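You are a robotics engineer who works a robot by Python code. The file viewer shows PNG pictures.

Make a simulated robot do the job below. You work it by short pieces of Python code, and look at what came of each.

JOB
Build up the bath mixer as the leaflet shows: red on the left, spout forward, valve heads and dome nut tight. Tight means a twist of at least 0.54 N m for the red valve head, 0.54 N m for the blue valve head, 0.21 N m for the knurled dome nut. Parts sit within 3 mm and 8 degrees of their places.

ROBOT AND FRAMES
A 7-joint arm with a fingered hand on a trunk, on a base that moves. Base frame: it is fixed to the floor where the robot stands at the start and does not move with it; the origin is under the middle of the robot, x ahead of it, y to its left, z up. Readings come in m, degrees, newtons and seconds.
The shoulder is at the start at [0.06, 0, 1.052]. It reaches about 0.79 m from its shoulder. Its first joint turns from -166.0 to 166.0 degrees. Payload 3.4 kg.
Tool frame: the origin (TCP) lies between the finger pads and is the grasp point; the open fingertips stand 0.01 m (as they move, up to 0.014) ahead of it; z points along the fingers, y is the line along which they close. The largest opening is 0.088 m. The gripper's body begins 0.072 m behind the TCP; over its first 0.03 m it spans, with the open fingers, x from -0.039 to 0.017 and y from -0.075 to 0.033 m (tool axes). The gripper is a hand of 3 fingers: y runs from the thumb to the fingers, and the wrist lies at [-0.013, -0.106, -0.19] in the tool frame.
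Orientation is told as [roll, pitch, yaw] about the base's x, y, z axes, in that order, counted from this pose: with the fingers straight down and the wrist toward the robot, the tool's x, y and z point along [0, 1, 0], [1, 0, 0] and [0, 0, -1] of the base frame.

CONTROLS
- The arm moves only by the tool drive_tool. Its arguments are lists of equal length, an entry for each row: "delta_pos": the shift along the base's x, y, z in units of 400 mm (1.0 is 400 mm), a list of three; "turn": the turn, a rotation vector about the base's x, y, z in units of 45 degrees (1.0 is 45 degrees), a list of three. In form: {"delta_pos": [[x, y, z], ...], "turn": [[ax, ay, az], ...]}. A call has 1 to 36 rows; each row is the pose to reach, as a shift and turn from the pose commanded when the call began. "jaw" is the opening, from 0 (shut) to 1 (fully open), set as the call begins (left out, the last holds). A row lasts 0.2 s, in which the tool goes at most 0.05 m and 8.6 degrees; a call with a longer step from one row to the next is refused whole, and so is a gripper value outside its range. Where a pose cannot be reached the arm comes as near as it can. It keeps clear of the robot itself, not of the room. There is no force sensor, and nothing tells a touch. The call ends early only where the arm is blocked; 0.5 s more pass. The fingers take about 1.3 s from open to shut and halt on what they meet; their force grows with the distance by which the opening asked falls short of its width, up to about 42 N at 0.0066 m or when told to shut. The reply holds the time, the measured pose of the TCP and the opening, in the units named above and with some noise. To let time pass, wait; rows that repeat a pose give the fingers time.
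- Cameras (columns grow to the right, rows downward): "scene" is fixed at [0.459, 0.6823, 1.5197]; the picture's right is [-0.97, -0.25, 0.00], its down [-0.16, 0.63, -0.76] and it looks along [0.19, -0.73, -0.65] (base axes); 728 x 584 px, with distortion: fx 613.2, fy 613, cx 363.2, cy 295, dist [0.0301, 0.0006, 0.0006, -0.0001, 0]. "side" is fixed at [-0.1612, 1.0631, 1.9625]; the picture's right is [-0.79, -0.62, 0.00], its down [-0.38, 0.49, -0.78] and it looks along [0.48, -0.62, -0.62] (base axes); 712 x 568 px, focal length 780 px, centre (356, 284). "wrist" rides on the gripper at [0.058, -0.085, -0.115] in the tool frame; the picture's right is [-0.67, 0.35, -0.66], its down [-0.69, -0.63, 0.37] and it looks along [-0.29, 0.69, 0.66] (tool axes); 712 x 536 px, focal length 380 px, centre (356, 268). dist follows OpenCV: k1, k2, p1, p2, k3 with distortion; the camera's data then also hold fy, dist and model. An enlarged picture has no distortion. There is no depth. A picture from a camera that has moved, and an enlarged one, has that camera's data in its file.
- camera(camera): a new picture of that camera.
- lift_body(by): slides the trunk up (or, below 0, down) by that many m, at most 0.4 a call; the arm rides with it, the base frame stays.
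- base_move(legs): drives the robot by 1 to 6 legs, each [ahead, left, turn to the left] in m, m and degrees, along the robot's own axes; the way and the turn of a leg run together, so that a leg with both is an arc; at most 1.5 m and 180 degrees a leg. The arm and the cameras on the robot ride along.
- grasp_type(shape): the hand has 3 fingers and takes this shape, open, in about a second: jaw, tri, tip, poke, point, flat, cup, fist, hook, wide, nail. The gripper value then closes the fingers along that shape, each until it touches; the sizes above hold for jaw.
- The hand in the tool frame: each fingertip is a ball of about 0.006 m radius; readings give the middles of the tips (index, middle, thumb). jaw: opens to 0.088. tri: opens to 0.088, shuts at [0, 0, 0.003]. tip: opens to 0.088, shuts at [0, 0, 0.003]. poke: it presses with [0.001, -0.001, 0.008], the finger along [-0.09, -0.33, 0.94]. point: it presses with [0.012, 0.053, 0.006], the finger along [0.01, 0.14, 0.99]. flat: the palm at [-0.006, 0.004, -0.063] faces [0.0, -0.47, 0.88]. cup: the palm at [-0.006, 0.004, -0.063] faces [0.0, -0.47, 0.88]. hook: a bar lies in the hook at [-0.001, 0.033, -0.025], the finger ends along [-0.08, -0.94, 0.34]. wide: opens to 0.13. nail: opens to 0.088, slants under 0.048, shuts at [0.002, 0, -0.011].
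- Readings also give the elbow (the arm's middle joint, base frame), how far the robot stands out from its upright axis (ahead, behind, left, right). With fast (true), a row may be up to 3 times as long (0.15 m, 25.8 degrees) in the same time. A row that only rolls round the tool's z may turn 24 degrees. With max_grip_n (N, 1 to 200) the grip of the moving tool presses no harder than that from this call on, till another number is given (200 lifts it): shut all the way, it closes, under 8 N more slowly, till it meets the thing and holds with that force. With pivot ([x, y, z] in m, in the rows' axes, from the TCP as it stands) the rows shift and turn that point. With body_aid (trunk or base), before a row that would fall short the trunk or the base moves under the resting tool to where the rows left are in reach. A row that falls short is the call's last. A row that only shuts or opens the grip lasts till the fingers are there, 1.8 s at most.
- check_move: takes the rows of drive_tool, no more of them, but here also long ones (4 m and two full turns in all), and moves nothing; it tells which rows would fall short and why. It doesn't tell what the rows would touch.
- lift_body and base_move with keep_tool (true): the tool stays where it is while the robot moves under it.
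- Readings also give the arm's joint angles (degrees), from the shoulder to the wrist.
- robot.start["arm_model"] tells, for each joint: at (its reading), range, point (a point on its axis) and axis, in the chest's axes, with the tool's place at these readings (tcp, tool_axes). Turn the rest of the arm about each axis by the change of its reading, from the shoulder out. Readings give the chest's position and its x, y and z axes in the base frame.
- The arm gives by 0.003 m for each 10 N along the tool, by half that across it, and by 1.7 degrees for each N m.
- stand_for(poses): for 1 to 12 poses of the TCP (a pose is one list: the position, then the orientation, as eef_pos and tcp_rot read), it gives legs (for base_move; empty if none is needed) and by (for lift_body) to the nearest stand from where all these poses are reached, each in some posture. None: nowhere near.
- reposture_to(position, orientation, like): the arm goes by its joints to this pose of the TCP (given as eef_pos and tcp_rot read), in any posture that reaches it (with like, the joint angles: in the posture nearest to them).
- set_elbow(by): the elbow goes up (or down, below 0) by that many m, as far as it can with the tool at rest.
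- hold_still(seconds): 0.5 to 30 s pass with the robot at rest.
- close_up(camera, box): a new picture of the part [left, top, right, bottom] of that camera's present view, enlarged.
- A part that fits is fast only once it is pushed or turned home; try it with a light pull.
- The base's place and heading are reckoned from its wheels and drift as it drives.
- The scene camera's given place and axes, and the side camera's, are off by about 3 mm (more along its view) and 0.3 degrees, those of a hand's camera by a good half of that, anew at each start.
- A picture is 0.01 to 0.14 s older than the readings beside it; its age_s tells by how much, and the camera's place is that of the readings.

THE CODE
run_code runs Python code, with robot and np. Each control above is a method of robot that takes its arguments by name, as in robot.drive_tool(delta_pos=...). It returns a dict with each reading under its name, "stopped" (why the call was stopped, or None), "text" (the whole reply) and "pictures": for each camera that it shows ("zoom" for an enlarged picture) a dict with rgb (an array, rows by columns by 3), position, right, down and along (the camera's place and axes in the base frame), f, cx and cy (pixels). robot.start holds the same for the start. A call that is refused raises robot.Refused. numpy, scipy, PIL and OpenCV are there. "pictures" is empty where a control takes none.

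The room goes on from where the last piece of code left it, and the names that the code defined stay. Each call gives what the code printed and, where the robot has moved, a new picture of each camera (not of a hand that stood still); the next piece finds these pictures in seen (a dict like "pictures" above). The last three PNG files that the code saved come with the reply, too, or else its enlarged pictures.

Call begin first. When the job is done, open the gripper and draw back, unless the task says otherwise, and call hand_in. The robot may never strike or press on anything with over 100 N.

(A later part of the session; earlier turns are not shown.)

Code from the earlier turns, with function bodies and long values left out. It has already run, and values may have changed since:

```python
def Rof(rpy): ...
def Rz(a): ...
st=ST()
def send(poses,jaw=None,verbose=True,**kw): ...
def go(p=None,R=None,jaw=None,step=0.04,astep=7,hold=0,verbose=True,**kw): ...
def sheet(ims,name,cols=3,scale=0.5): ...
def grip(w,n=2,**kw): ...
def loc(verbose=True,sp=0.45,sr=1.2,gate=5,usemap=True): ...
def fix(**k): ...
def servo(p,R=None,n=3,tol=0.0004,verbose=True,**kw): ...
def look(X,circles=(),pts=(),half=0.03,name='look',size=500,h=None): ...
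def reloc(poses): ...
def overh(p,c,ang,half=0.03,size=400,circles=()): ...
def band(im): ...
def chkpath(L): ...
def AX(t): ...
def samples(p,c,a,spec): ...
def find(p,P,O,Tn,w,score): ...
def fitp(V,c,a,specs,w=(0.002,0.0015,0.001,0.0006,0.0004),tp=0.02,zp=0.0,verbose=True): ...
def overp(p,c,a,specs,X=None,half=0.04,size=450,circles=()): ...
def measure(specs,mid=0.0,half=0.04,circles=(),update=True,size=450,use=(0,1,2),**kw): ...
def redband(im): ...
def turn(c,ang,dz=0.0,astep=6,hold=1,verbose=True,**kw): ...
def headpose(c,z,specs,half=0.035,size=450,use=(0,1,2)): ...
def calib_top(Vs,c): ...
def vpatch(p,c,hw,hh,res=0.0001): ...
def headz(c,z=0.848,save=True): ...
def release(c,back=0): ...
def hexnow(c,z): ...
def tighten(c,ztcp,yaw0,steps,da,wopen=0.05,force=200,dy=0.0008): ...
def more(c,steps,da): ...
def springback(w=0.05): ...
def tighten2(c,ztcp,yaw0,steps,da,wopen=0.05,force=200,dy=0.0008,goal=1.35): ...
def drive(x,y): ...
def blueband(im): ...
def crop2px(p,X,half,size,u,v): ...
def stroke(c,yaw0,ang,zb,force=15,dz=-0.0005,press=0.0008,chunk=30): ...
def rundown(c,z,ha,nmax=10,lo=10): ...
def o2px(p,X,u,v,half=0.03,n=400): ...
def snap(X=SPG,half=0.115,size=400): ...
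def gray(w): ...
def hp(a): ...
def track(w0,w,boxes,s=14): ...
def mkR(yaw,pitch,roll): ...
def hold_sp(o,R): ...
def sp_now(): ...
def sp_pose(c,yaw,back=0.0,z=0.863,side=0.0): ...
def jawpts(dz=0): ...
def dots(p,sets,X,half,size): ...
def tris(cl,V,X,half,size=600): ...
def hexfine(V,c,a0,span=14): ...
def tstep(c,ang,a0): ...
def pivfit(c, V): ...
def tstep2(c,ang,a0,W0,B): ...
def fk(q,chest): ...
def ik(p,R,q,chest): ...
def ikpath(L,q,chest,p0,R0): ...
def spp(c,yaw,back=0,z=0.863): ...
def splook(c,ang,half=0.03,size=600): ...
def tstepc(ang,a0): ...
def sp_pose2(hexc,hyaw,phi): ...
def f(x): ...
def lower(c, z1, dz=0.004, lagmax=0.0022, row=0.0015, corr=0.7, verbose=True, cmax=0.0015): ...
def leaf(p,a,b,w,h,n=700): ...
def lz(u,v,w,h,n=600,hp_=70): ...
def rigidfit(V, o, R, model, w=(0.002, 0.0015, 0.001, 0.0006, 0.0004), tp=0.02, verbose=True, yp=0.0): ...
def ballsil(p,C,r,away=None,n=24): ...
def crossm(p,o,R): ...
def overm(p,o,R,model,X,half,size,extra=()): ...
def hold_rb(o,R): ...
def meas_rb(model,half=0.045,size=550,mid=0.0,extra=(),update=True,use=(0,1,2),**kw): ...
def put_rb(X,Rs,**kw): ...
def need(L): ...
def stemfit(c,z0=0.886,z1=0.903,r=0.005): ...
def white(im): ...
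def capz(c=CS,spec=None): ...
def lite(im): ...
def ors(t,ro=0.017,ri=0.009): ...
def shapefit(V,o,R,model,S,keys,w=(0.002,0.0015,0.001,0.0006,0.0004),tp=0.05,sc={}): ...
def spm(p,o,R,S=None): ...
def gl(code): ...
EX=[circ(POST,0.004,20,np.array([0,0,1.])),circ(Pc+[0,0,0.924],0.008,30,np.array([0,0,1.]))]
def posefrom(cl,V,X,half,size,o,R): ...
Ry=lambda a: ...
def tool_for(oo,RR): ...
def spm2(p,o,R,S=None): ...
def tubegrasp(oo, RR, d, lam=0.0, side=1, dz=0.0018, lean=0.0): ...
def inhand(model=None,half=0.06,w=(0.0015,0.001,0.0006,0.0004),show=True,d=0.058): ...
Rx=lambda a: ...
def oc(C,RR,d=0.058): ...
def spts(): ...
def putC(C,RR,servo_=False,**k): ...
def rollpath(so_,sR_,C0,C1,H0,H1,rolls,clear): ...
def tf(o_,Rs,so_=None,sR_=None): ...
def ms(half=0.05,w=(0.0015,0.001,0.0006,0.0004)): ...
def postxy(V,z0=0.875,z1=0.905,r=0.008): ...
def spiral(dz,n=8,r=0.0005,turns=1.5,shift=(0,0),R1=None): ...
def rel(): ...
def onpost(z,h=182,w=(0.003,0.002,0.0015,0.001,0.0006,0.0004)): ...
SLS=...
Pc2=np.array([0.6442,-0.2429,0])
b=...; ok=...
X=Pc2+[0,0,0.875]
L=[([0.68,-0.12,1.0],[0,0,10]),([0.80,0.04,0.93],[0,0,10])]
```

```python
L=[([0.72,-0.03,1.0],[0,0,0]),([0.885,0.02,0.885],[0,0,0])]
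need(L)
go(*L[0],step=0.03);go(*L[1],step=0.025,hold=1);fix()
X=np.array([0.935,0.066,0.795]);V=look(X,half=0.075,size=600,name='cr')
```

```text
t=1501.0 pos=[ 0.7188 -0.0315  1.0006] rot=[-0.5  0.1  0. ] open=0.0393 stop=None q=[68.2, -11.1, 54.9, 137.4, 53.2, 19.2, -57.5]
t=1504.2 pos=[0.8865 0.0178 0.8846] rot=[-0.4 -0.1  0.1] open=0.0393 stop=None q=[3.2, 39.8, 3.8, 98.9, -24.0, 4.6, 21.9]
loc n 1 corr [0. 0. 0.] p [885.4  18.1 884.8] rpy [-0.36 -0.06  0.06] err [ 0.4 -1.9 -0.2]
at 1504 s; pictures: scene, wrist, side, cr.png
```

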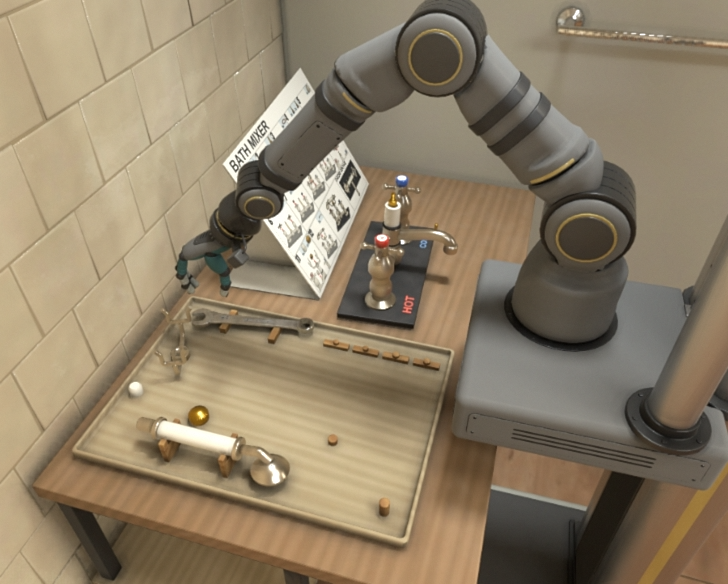

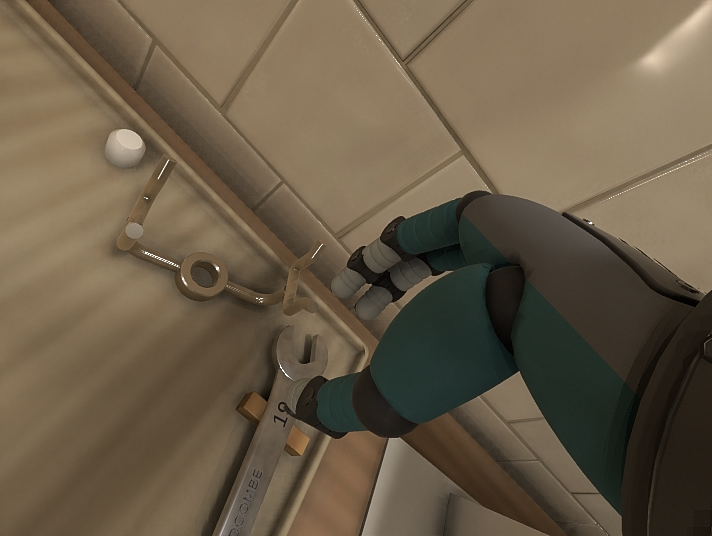

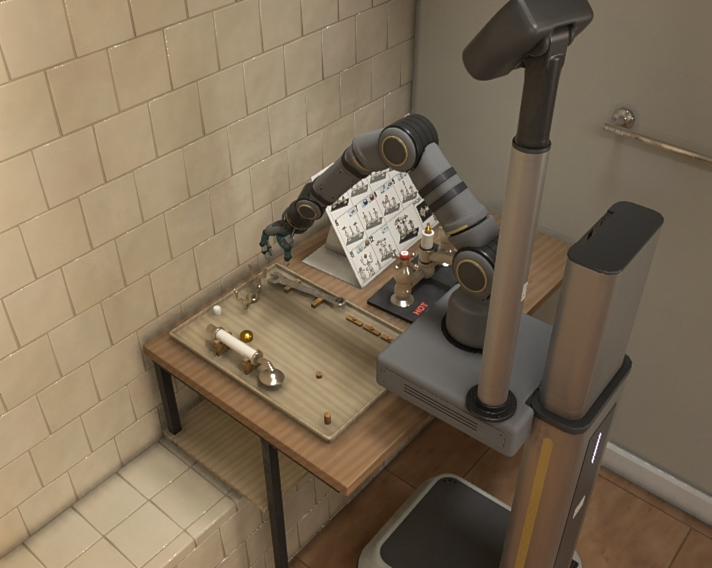

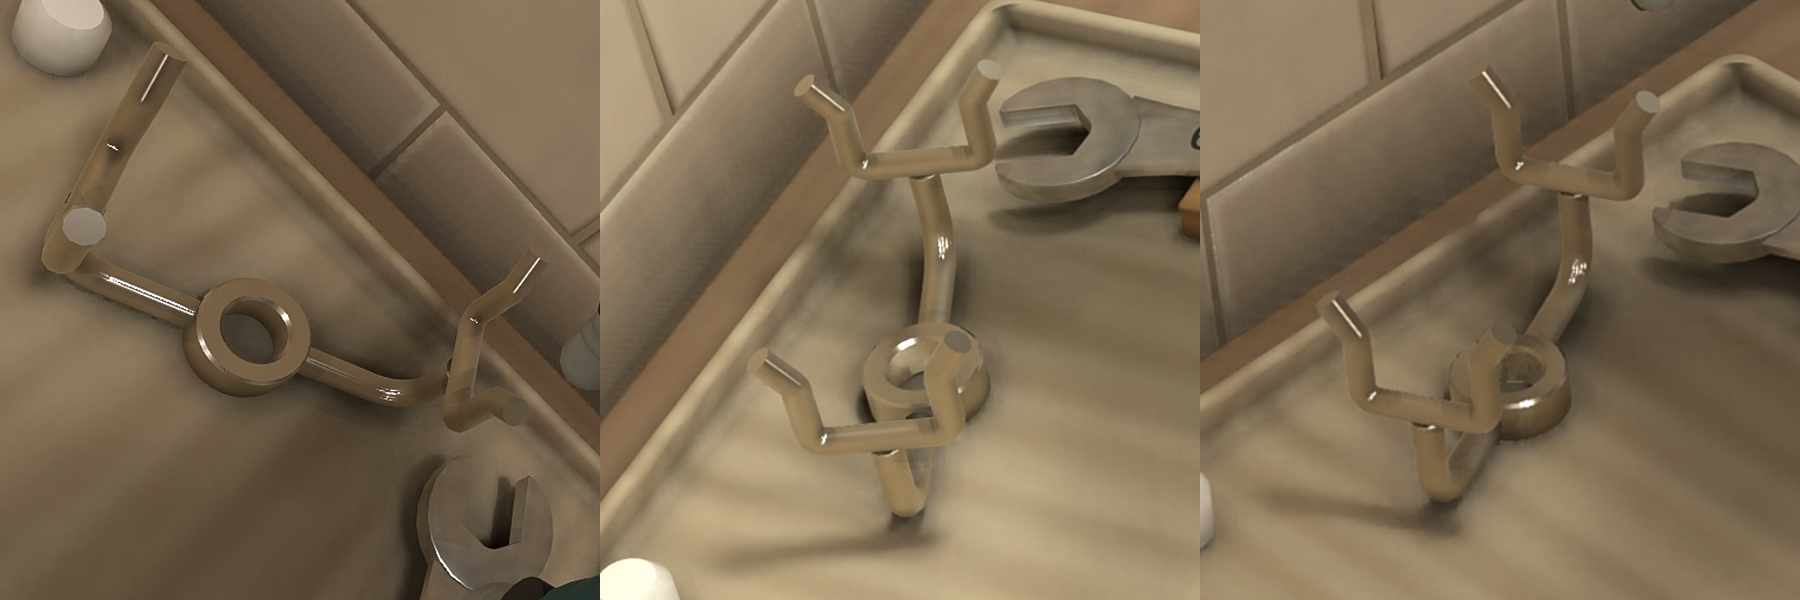

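```python
TT=tris({'ring':[(253,333),(322,366),(308,368)],'pw':[(167,50),(161,360),(130,300)],'pr':[(85,227),(358,343),(302,333)],'mw':[(537,254),(204,84),(280,73)],'mr':[(515,412),(390,69),(448,101)],
 'pcw':[(112,150),(219,440),(168,400)],'pcr':[(62,252),(350,430),(284,421)],'mcw':[(473,322),(262,167),(317,168)],'mcr':[(458,415),(383,155),(428,187)]},V,X,0.075,600)
u=(TT['pw']+TT['pr']-TT['mw']-TT['mr'])/2;hd=np.degrees(np.arctan2(u[1],u[0]));print(hd,np.linalg.norm(u))
for k,v in TT.items(): print(k,np.round(Rz(hd).T@(v-TT['ring'])*1e3,1))
```

```text
ring [932.1  68.  774.7] [0.0007, 0.0006, 0.0009] [930.2  70.5 777.7]
pw [934.3 121.7 830.3] [0.0004, 0.0003, 0.0002] [934.  121.9 830.4]
pr [893.2 104.1 829. ] [0.0001, 0.0004, 0.0004] [891.1 106.4 831.7]
mw [971.3  32.2 829.7] [0.0003, 0.0003, 0.0006] [974.2  28.9 826.1]
mr [929.6  14.2 828.9] [0.0001, 0.0002, 0.0002] [928.5  15.5 830.2]
pcw [928.  118.4 800.1] [0.0003, 0.0003, 0.0003] [928.1 118.5 800.3]
pcr [900.1 107.2 800.5] [0.001, 0.0008, 0.0002] [898.  108.9 802.4]
mcw [964.8  28.2 799.3] [0.0002, 0.0005, 0.0003] [962.5  30.6 801.9]
mcr [936.8  17.  800.2] [0.001, 0.001, 0.0001] [933.4  20.3 803.5]
112.23322356197365 0.09688981832061022
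ring [0. 0. 0.]
pw [ 48.9 -22.4  55.6]
pr [48.1 22.4 54.3]
mw [-47.9 -22.7  55. ]
mr [-48.9  22.7  54.2]
pcw [ 48.2 -15.3  25.4]
pcr [48.4 14.8 25.8]
mcw [-49.2 -15.2  24.6]
mcr [-49.   15.   25.5]
at 1504 s; pictures: none, as the robot has not moved
```

```python
CD=dict(ro=14.5,ri=9.4,H=11.0,L=48.4,zb=25.2,yb=15.0,zk=42.0,yk=16.2,zt=55.0,yt=22.6,rr=3.1,ra=3.5,za=-5.5)
def rod(p,o,R,A,B,r,f0=0.2,f1=0.85):
    A=o+R@np.array(A)*1e-3;B=o+R@np.array(B)*1e-3;l=np.linalg.norm(B-A);t=(B-A)/l
    P,O,Tn,m,sc=samples(p,A,t,('cyl',l*f0,l*f1,r*1e-3,None));v=p['position']-A;v/=np.linalg.norm(v)
    k=np.r_[0:10:2,10:20:2]
    return P[k],O[k],Tn[k],m[k]&(abs(v@t)<0.9),sc
def cradm(p,o,R,S=None):
    S=S or CD;a=R[:,2];e=R[:,0]
    out=[]
    for sp in [('rim',-0.0008,S['ro']*1e-3,'far',None),('rim',-S['H']*1e-3+0.0008,S['ro']*1e-3,'near',None)]:
        P,O,Tn,m,sc=samples(p,o,a,sp);out.append((P,O,Tn,m&(abs((P-o)@R[:,1])>0.005),sc))
    out.append(samples(p,o,a,('rim',0,S['ri']*1e-3,'near',None)))
    for s in (1,-1):
        out.append(rod(p,o,R,[s*17,0,S['za']],[s*36,0,S['za']],S['ra'],0,1))
        out.append(rod(p,o,R,[s*S['L'],0,8],[s*S['L'],0,20],S['ra'],0,1))
        out.append(rod(p,o,R,[s*S['L'],-S['yb'],S['zb']],[s*S['L'],S['yb'],S['zb']],S['rr'],0.15,0.85))
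        for q in (1,-1):
            out.append(rod(p,o,R,[s*S['L'],q*S['yb'],S['zb']],[s*S['L'],q*S['yk'],S['zk']],S['rr'],0.3,0.85))
            out.append(rod(p,o,R,[s*S['L'],q*S['yk'],S['zk']],[s*S['L'],q*S['yt'],S['zt']],S['rr'],0.25,0.9))
    return out
oc_,Rc_,S2=shapefit(V,np.array([0.9321,0.068,0.775]),Rz(112.2),cradm,CD,['ro','ri','H','L','zb','yb','yk','yt','rr','ra','za'],w=(0.0015,0.001,0.0006,0.0004),tp=1.0)
sheet([overm(p,oc_,Rc_,lambda p,o,R:cradm(p,o,R,S2),X,0.075,600) for p in V],'cr',3,1)
```

```text
[932.42  67.9  775.67] [112.2   -0.23   0.2 ] {'ro': np.float64(14.959), 'ri': np.float64(9.674), 'H': np.float64(12.369), 'L': np.float64(48.336), 'zb': np.float64(24.128), 'yb': np.float64(17.034), 'zk': 42.0, 'yk': np.float64(16.139), 'zt': 55.0, 'yt': np.float64(23.738), 'rr': np.float64(3.382), 'ra': np.float64(3.869), 'za': np.float64(-5.801)} 0.10865522574839541
at 1504 s; pictures: cr.png
```

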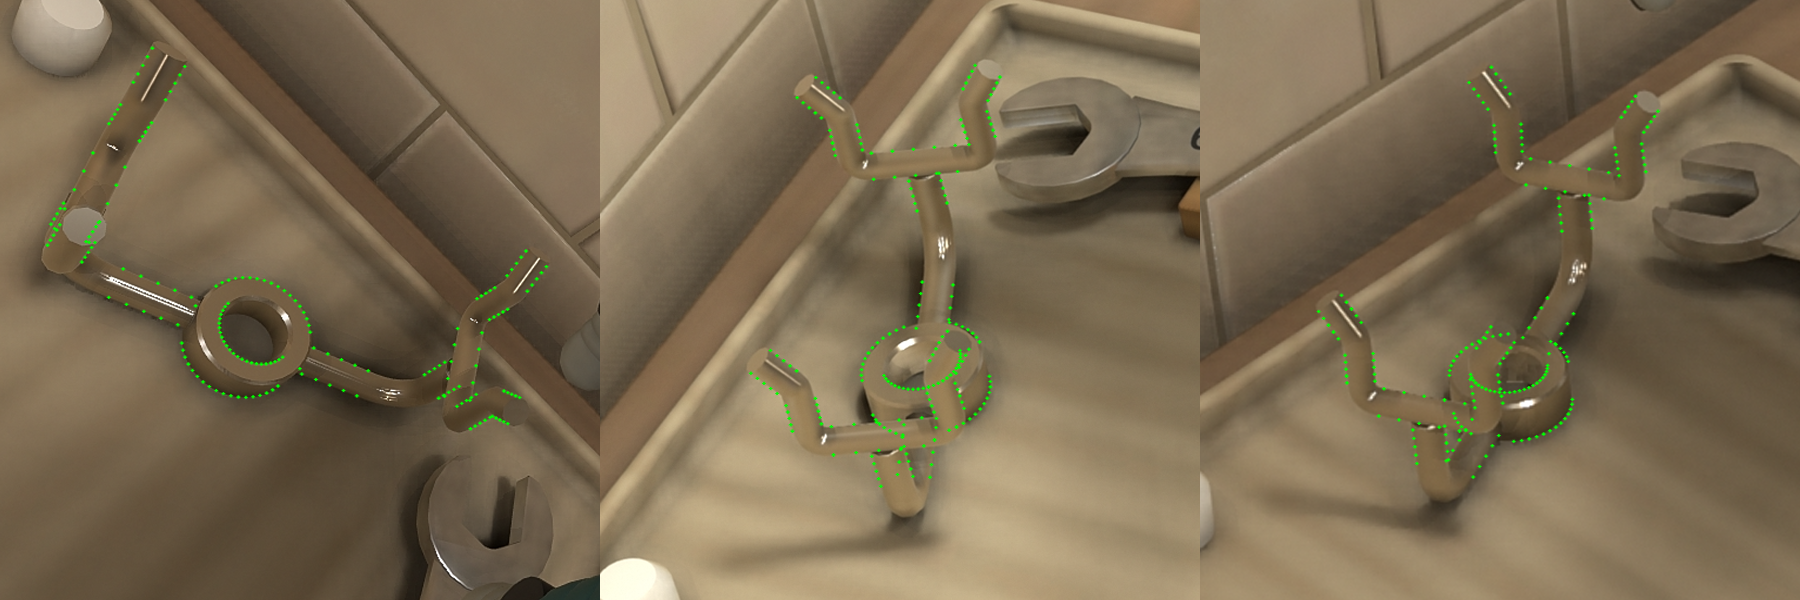

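```python
CD=S2;CD.update(ro=15.0,H=12.0)
Rg=Rof([0,0,22.2])
need([([oc_[0],oc_[1],0.87],Rg),([oc_[0],oc_[1],0.776],Rg)])
go([oc_[0],oc_[1],0.87],Rg,step=0.02,hold=1);fix()
go([oc_[0],oc_[1],0.80],Rg,step=0.012,hold=1);fix()
hold_rb(oc_,Rc_);oc_,Rc_=meas_rb(cradm,half=0.07,mid=0.02,size=500,tp=0.5)
go([oc_[0],oc_[1],0.783],Rg,step=0.006,hold=1,verbose=False);fix()
servo(np.r_[oc_[:2],0.7765]-Rg[:,1]*0.0005,Rg,step=0.003,n=2)
hold_rb(oc_,Rc_);oc_,Rc_=meas_rb(cradm,half=0.07,mid=0.02,size=600,tp=0.5);print(st.so,st.last['fingertips'])
```

```text
t=1505.4 pos=[0.9342 0.0673 0.8725] rot=[-0.2  0.2 22.5] open=0.0393 stop=None q=[20.7, 57.8, 33.1, 78.3, -31.3, 17.2, -5.0]
loc n 8 corr [-0.4  0.1 -0.4] p [933.3  68.  871.4] rpy [-0.28  0.2  22.41] err [0.9 0.1 1.4]
t=1507.1 pos=[0.9322 0.0678 0.7991] rot=[ 0.4  0.  21.9] open=0.0393 stop=None q=[17.6, 67.3, 28.5, 74.6, -32.3, 10.2, -5.0]
loc n 2 corr [0. 0. 0.] p [931.3  67.8 798.4] rpy [ 0.39  0.03 21.91] err [-1.1 -0.1 -1.6]
rigid [932.4   67.93 775.45] ypr [112.17  -0.41   0.42] n 503 med 0.136
loc n 2 corr [0. 0. 0.] p [933.2  66.3 782.8] rpy [-0.17  0.24 22.33] err [ 0.8 -1.6 -0.2]
servo 1 [933.   67.5 777.2] [-0.23  0.14 21.85] open 0.0393 q [16.1, 70.8, 27.0, 71.8, -32.6, 9.0, -5.2]
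rigid [931.94  68.52 776.07] ypr [112.1   -0.56   0.28] n 479 med 0.123
[ 0.0014 -0.0006  0.0011] [[0.0083, 0.0264, 0.0033], [-0.0084, 0.0264, 0.0033], [0.0004, -0.0261, 0.0023]]
at 1510 s; pictures: scene, wrist, side, look.png
```

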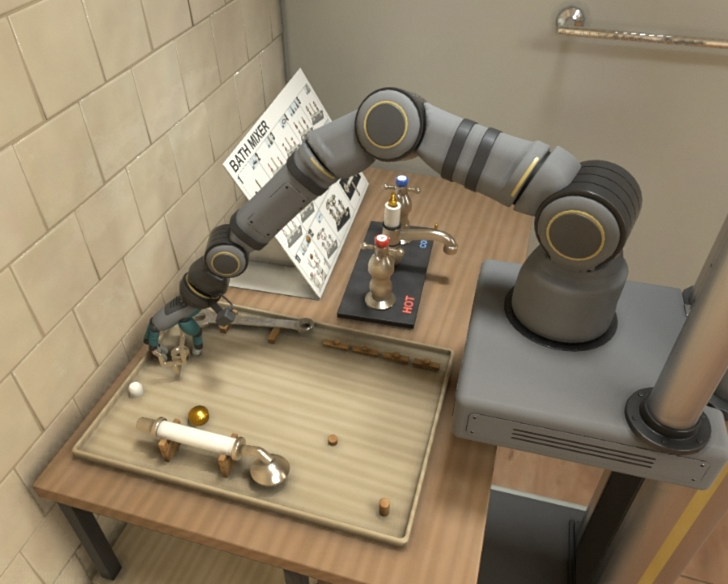

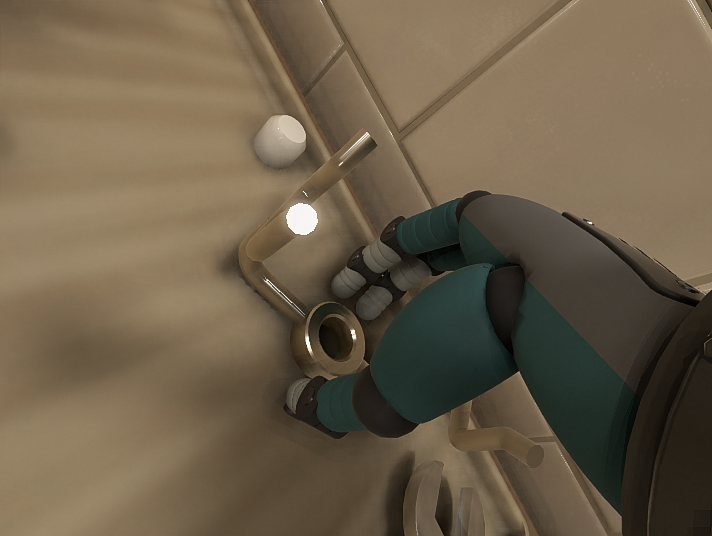

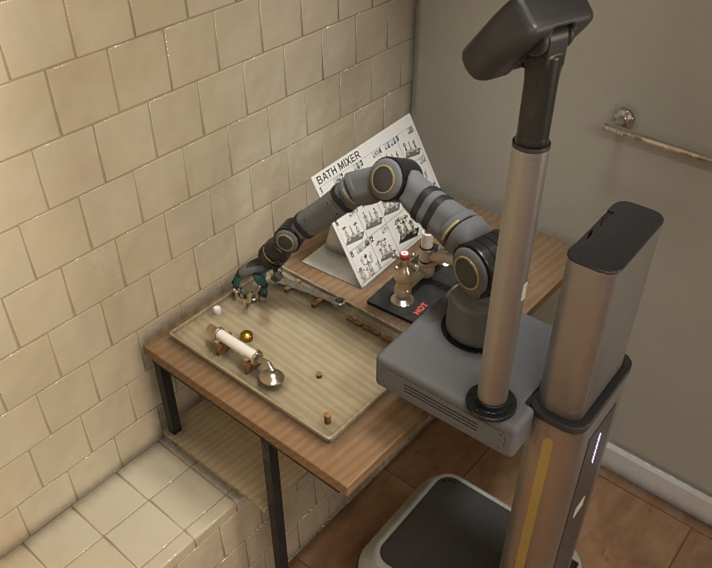

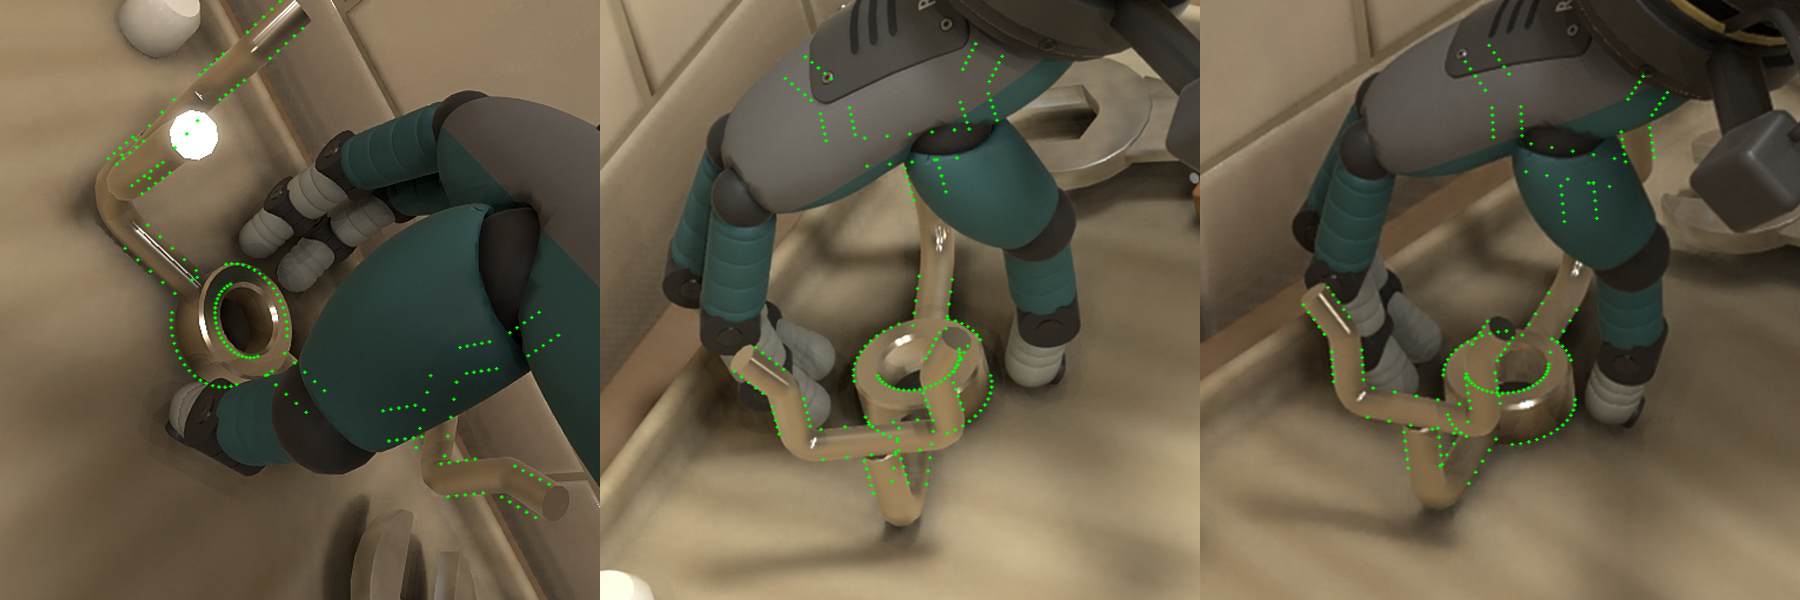

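```python
go(st.p+[0,0,-0.0017]+st.R[:,0]*0.001,step=0.001,hold=1,verbose=False);loc()
hold_rb(oc_,Rc_);print(st.so)
r=grip(0.019,n=5,max_grip_n=4);print(r['opening'],r['fingertips'])
r=send([(st.p,st.R)],verbose=False,max_grip_n=9);print(r['opening'],r['fingertips']);loc(verbose=False)
oc_,Rc_=meas_rb(cradm,half=0.07,mid=0.02,size=600,tp=0.05);print(st.so)
go(st.p+[0,0,0.015],step=0.003,hold=1,verbose=False);fix()
oc_,Rc_=meas_rb(cradm,half=0.07,mid=0.02,size=600,tp=0.05);print(st.so,st.last['fingertips'])
```

```text
loc n 1 corr [0. 0. 0.] p [932.9  68.3 775.7] rpy [-0.24  0.06 21.93] err [ 0.2 -0.1  0.3]
[ 0.0005 -0.0008 -0.0003]
0.027 [[0.0073, 0.0194, 0.0032], [-0.0086, 0.0186, 0.0021], [0.0001, -0.0181, 0.002]]
0.0245 [[0.0077, 0.0177, 0.0029], [-0.0083, 0.0176, 0.0029], [0.0005, -0.0174, 0.0021]]
rigid [932.89  70.   776.81] ypr [112.62  -0.42   0.33] n 474 med 0.129
[ 0.0013  0.0005 -0.001 ]
loc n 0 corr [0. 0. 0.] p [932.5  68.9 789.1] rpy [-0.21  0.23 21.95] err [-0.2  0.5 -1.4]
rigid [932.4   71.13 789.78] ypr [113.2    1.16   1.45] n 485 med 0.129
[ 0.0021  0.0007 -0.0007] [[0.0074, 0.0198, 0.004], [-0.008, 0.017, 0.0034], [0.0005, -0.0174, 0.0021]]
at 1514 s; pictures: scene, wrist, side, look.png
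```

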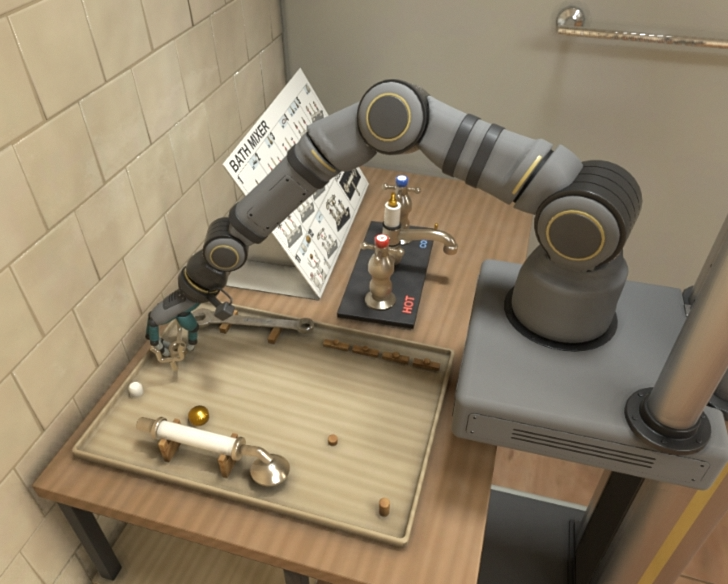

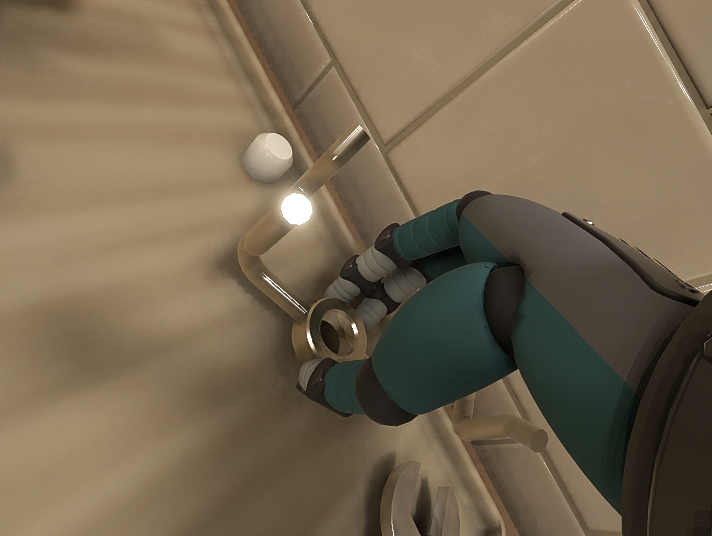

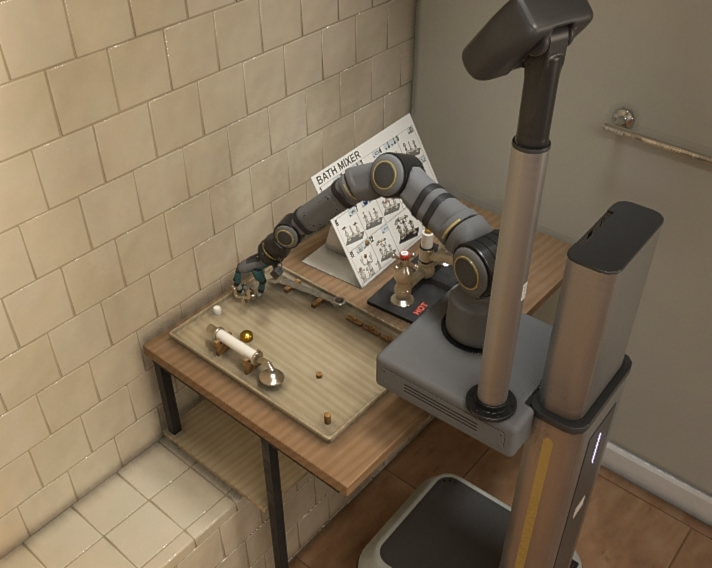

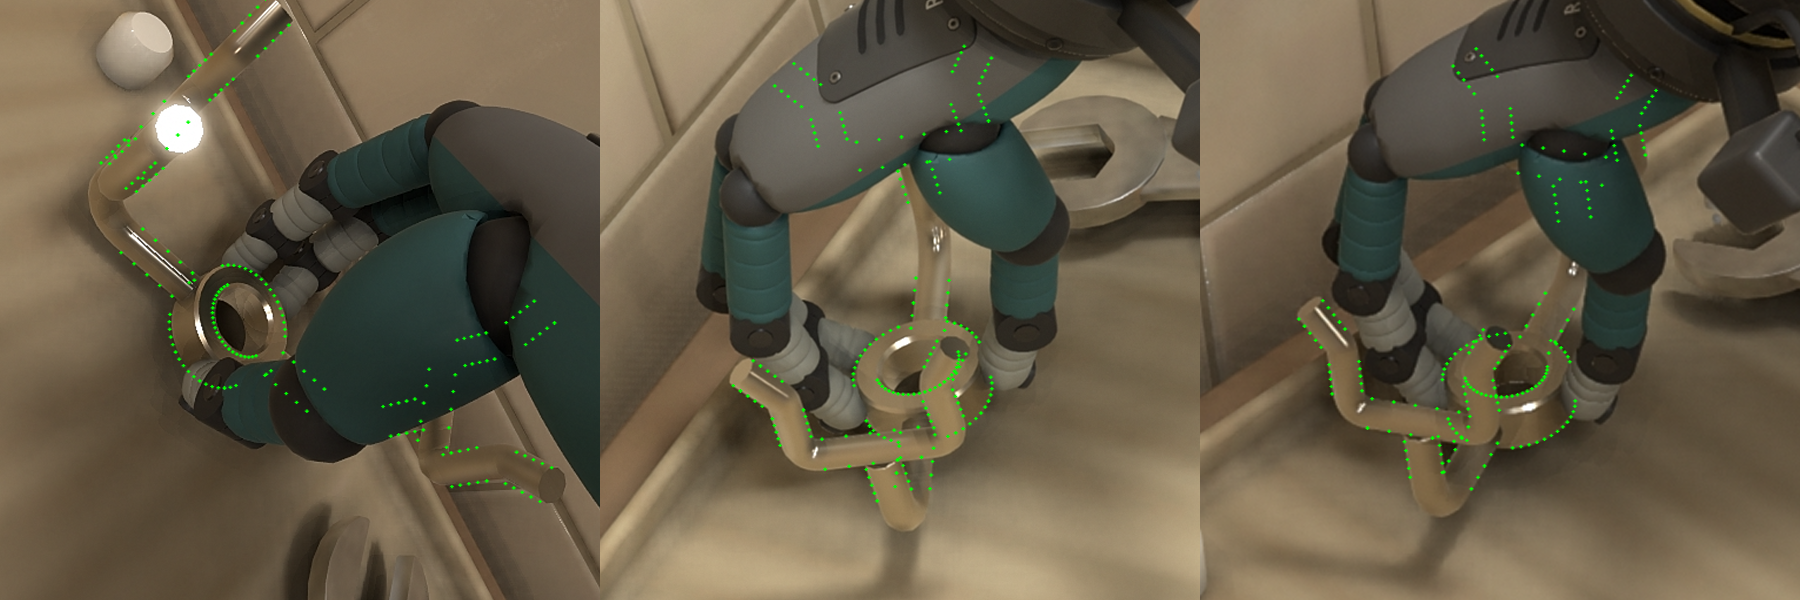

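```python
RC=Rz(92.1)
P=[tf([0.915,0.068,0.87],Rz(112)),tf([0.76,0.02,0.985],Rz(105)),tf([0.68,-0.12,0.985],Rz(96)),tf(Pc2+[0,0,0.975],RC)]
need(P+[tf(Pc2+[0,0,0.925],RC)])
ikpath(P+[tf(Pc2+[0,0,0.925],RC)],np.array(st.last['joint angles']),np.array(st.last['chest position']),st.p,st.R)
go(*P[0],step=0.012);go(*P[1],step=0.02);go(*P[2],step=0.02);go(*P[3],step=0.02,hold=1);fix()
def mc(w=(0.0015,0.001,0.0006,0.0004),half=0.065):
    oo,RR=meas_rb(cradm,half=half,mid=0.012,size=600,tp=0.05,w=w,extra=EX);print('  bottom',np.round((oo-RR[:,2]*0.012-Pc2)*1e3,1),'so',np.round(st.so*1e3,1));return oo,RR
oo,RR=mc(w=(0.003,0.002,0.0015,0.001,0.0006,0.0004))
```

```text
[0.915 0.066 0.869] [ 22.  54.  31.  86. -30.  11.  -3.] e 0.0000 elbow [ 0.57 -0.06  1.24]
[0.76  0.018 0.984] [ 77.  17.  75. 130. -14.  10.  -8.] e 0.0000 elbow [ 0.41 -0.07  1.35]
[ 0.679 -0.122  0.984] [127.  30.  98. 138. -19.  16. -24.] e 0.0000 elbow [ 0.31 -0.11  1.34]
[ 0.644 -0.245  0.974] [128.  44.  83. 125. -25.  27. -37.] e 0.0000 elbow [ 0.27 -0.16  1.29]
[ 0.644 -0.245  0.924] [121.  46.  72. 126. -29.  19. -38.] e 0.0000 elbow [ 0.28 -0.18  1.28]
t=1516.1 pos=[0.9154 0.0665 0.8702] rot=[ 1.  -1.3 20.8] open=0.0241 stop=None q=[23.0, 54.1, 32.7, 86.5, -33.1, 11.6, -0.5]
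t=1518.6 pos=[0.7596 0.018  0.9847] rot=[ 0.9 -1.6 14.2] open=0.0241 stop=None q=[79.9, 17.7, 78.2, 129.8, -16.3, 10.4, -7.0]
t=1521.3 pos=[ 0.6793 -0.1217  0.9858] rot=[ 1.  -1.2  4.7] open=0.0246 stop=None q=[126.8, 31.4, 98.3, 137.8, -22.7, 17.2, -20.5]
t=1523.2 pos=[ 0.642  -0.2433  0.9739] rot=[ 1.  -1.6  1. ] open=0.0245 stop=None q=[128.6, 46.3, 84.3, 125.3, -30.7, 27.3, -32.9]
loc n 148 corr [-0.3  0.1  0.4] p [ 641.3 -243.9  973.7] rpy [ 1.01 -1.57  0.92] err [-2.2  1.1 -0.5]
rigid [ 642.03 -242.19  975.09] ypr [92.23 -0.65 -0.62] n 503 med 0.132
  bottom [ -2.    0.9 963.1] so [ 1.7  0.8 -1.3]
at 1523 s; pictures: scene, wrist, side, look.png
```

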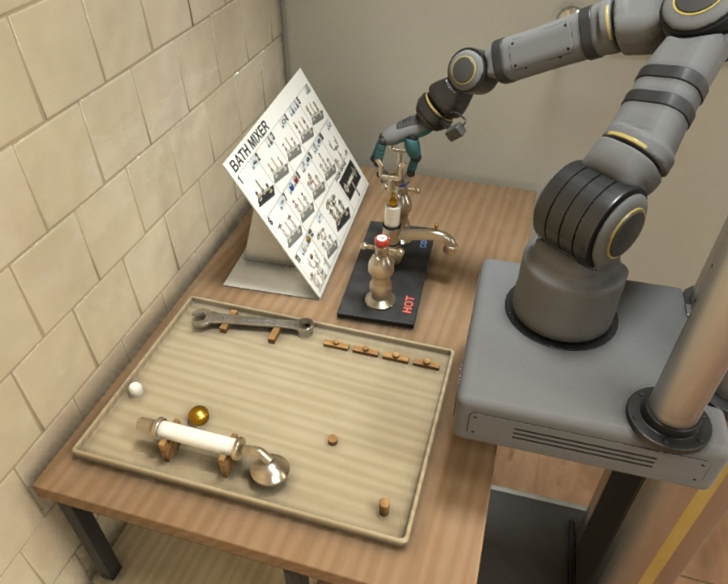

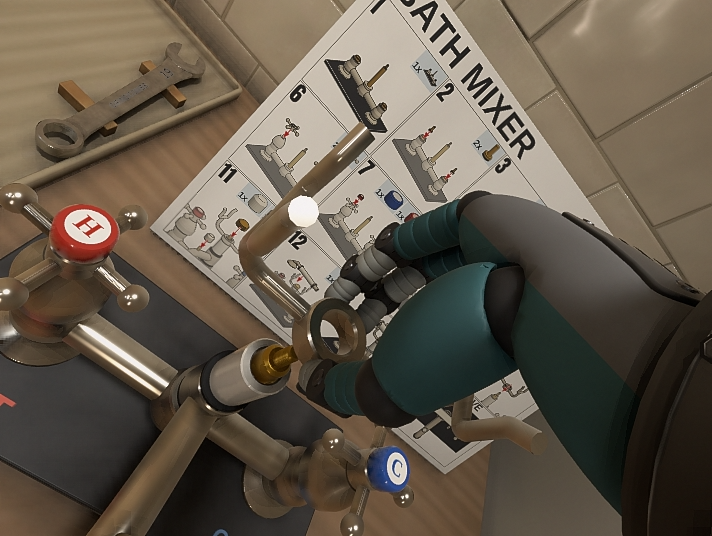

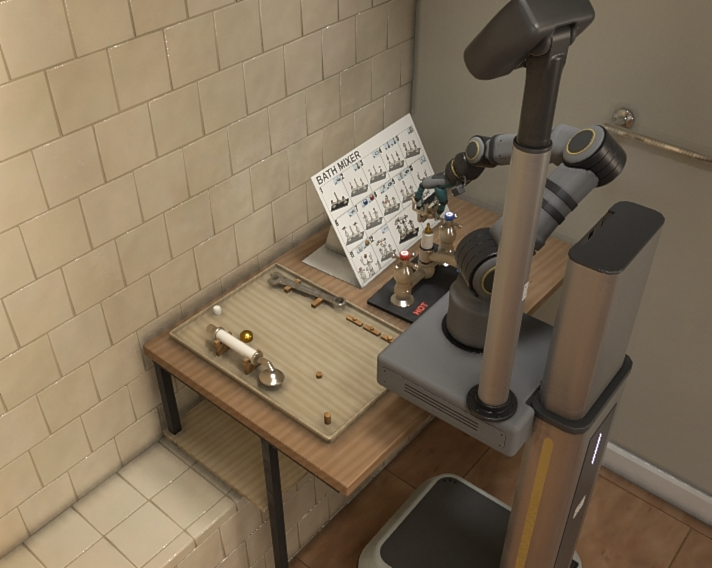

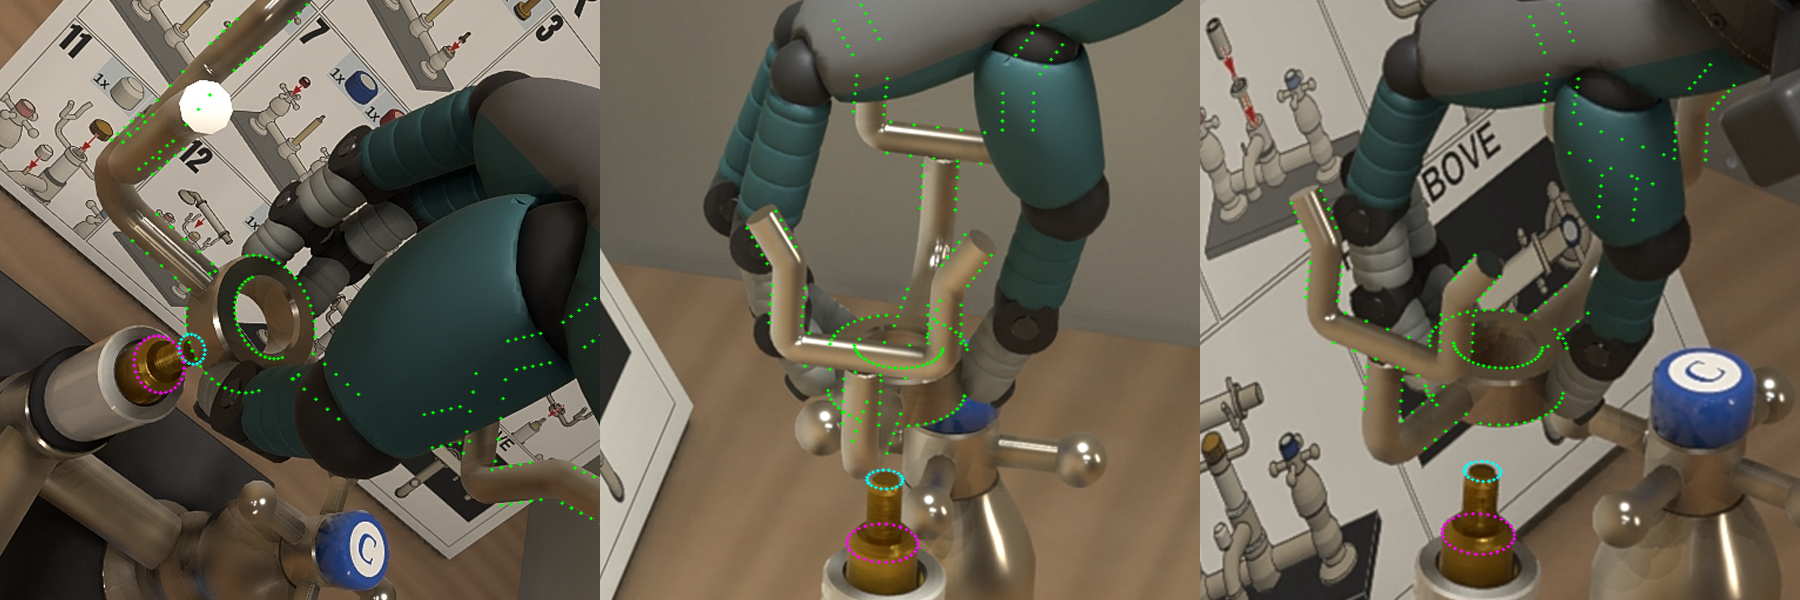

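```python
RC=Rz(92.6)
put_rb(Pc2+[0,0,0.956],RC,step=0.006,n=2)
oo,RR=mc()
put_rb(Pc2+[0,0,0.940],RC,step=0.005,n=3)
oo,RR=mc()
e=(oo-RR[:,2]*0.012-Pc2)[:2]
if np.hypot(*e)>0.0004:
    go(st.p-np.r_[e*0.7,0],hold=1,verbose=False);loc(verbose=False);oo,RR=mc()
spiral(0.007,n=9,r=0.0004)
oo,RR=mc(w=(0.003,0.002,0.0015,0.001,0.0006,0.0004))
```

```text
servo 1 [ 642.9 -244.9  954.3] [ 0.38 -1.17  1.34] open 0.0245 q [125.3, 46.6, 79.8, 125.6, -32.4, 24.2, -33.1]
rigid [ 643.69 -243.12  955.59] ypr [92.75  0.17 -0.13] n 501 med 0.129
  bottom [ -0.5  -0.3 943.6] so [ 1.7  0.9 -1.2]
servo 2 [ 643.1 -244.6  938.8] [ 0.44 -1.35  1.25] open 0.0235 q [123.2, 47.3, 76.3, 125.9, -33.6, 21.7, -33.3]
rigid [ 645.12 -243.09  938.55] ypr [91.97  0.16  0.1 ] n 485 med 0.155
  bottom [  0.9  -0.2 926.6] so [1.5 2.  0.3]
rigid [ 644.43 -241.89  939.67] ypr [91.09  0.05 -0.69] n 480 med 0.139
  bottom [  0.4   1.  927.7] so [ 1.7  1.1 -0.7]
lag [ 0.4  0.5 -0.7]
rigid [ 643.4  -242.28  932.37] ypr [93.12  1.24 -0.93] n 501 med 0.124
  bottom [ -0.6   0.4 920.4] so [ 1.7  0.6 -1.2]
at 1530 s; pictures: scene, wrist, side, look.png
```

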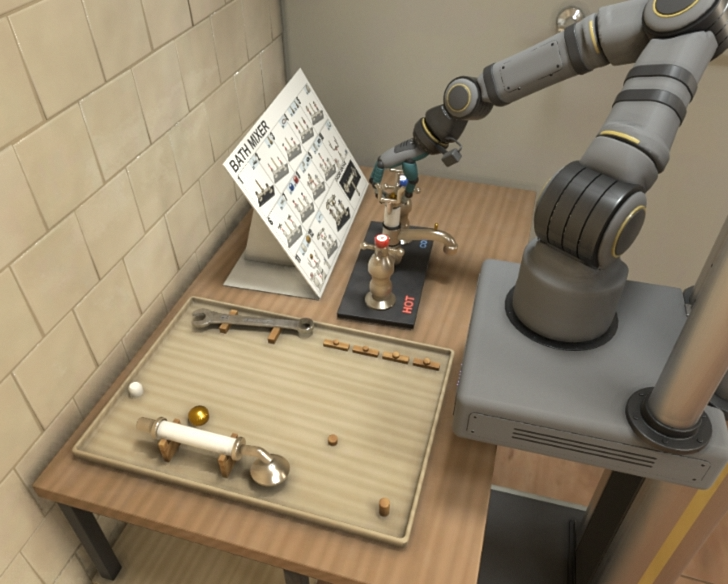

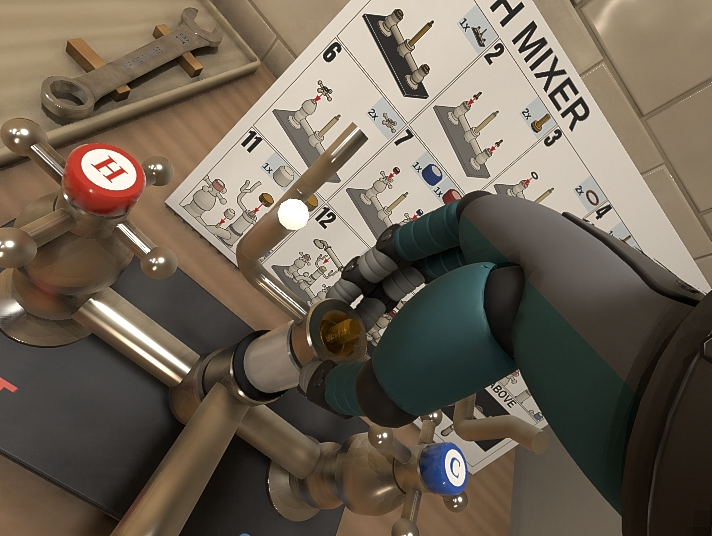

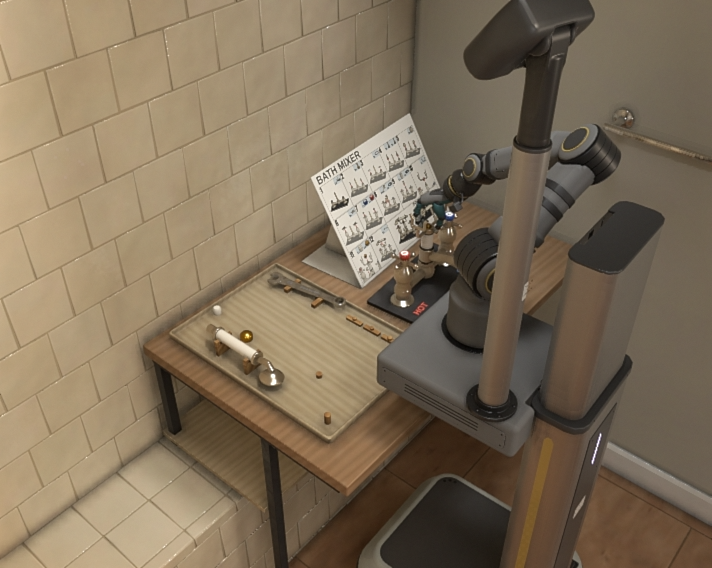

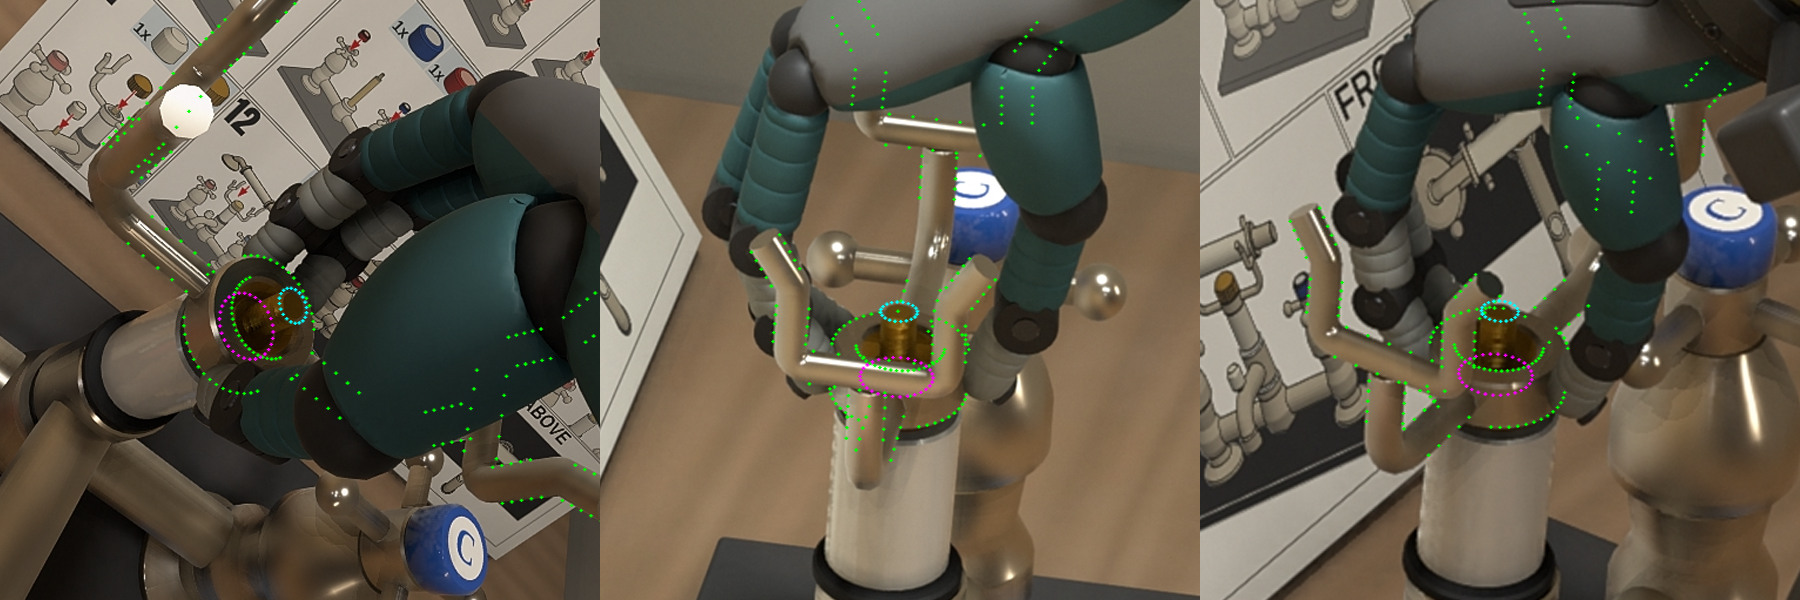

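```python
go(st.p+[0,0,-0.0055],step=0.0012,hold=1,verbose=False);loc()
oo,RR=mc(w=(0.002,0.0015,0.001,0.0006,0.0004))
grip(0.038,n=4,max_grip_n=4)
go(st.p+[0,0,0.085],step=0.012,hold=1);fix()
hold_rb(oo,RR);oo,RR=mc(w=(0.002,0.0015,0.001,0.0006,0.0004));CRF=(oo,RR)
```

```text
loc n 150 corr [-0.4  0.2 -1.3] p [ 643.3 -244.2  927.2] rpy [ 0.44 -1.35  1.28] err [0.8 0.3 0.8]
rigid [ 643.85 -242.57  928.3 ] ypr [92.63  0.   -1.87] n 510 med 0.13
  bottom [  0.    0.3 916.3] so [ 1.6  0.6 -1.1]
t=1535.1 pos=[ 0.6437 -0.2421  1.0104] rot=[ 0.4 -1.4  1.3] open=0.0374 stop=None q=[132.2, 44.2, 91.4, 123.3, -27.2, 32.8, -32.8]
loc n 203 corr [-0.3 -0.1 -0.1] p [ 642.9 -243.3 1010.2] rpy [ 0.42 -1.33  1.26] err [ 0.5  1.1 -1.1]
rigid [ 643.59 -242.33  928.17] ypr [92.88 -0.25 -1.89] n 546 med 0.115
  bottom [ -0.2   0.6 916.2] so [ 0.4 -1.2 82. ]
at 1535 s; pictures: scene, wrist, side, look.png
```

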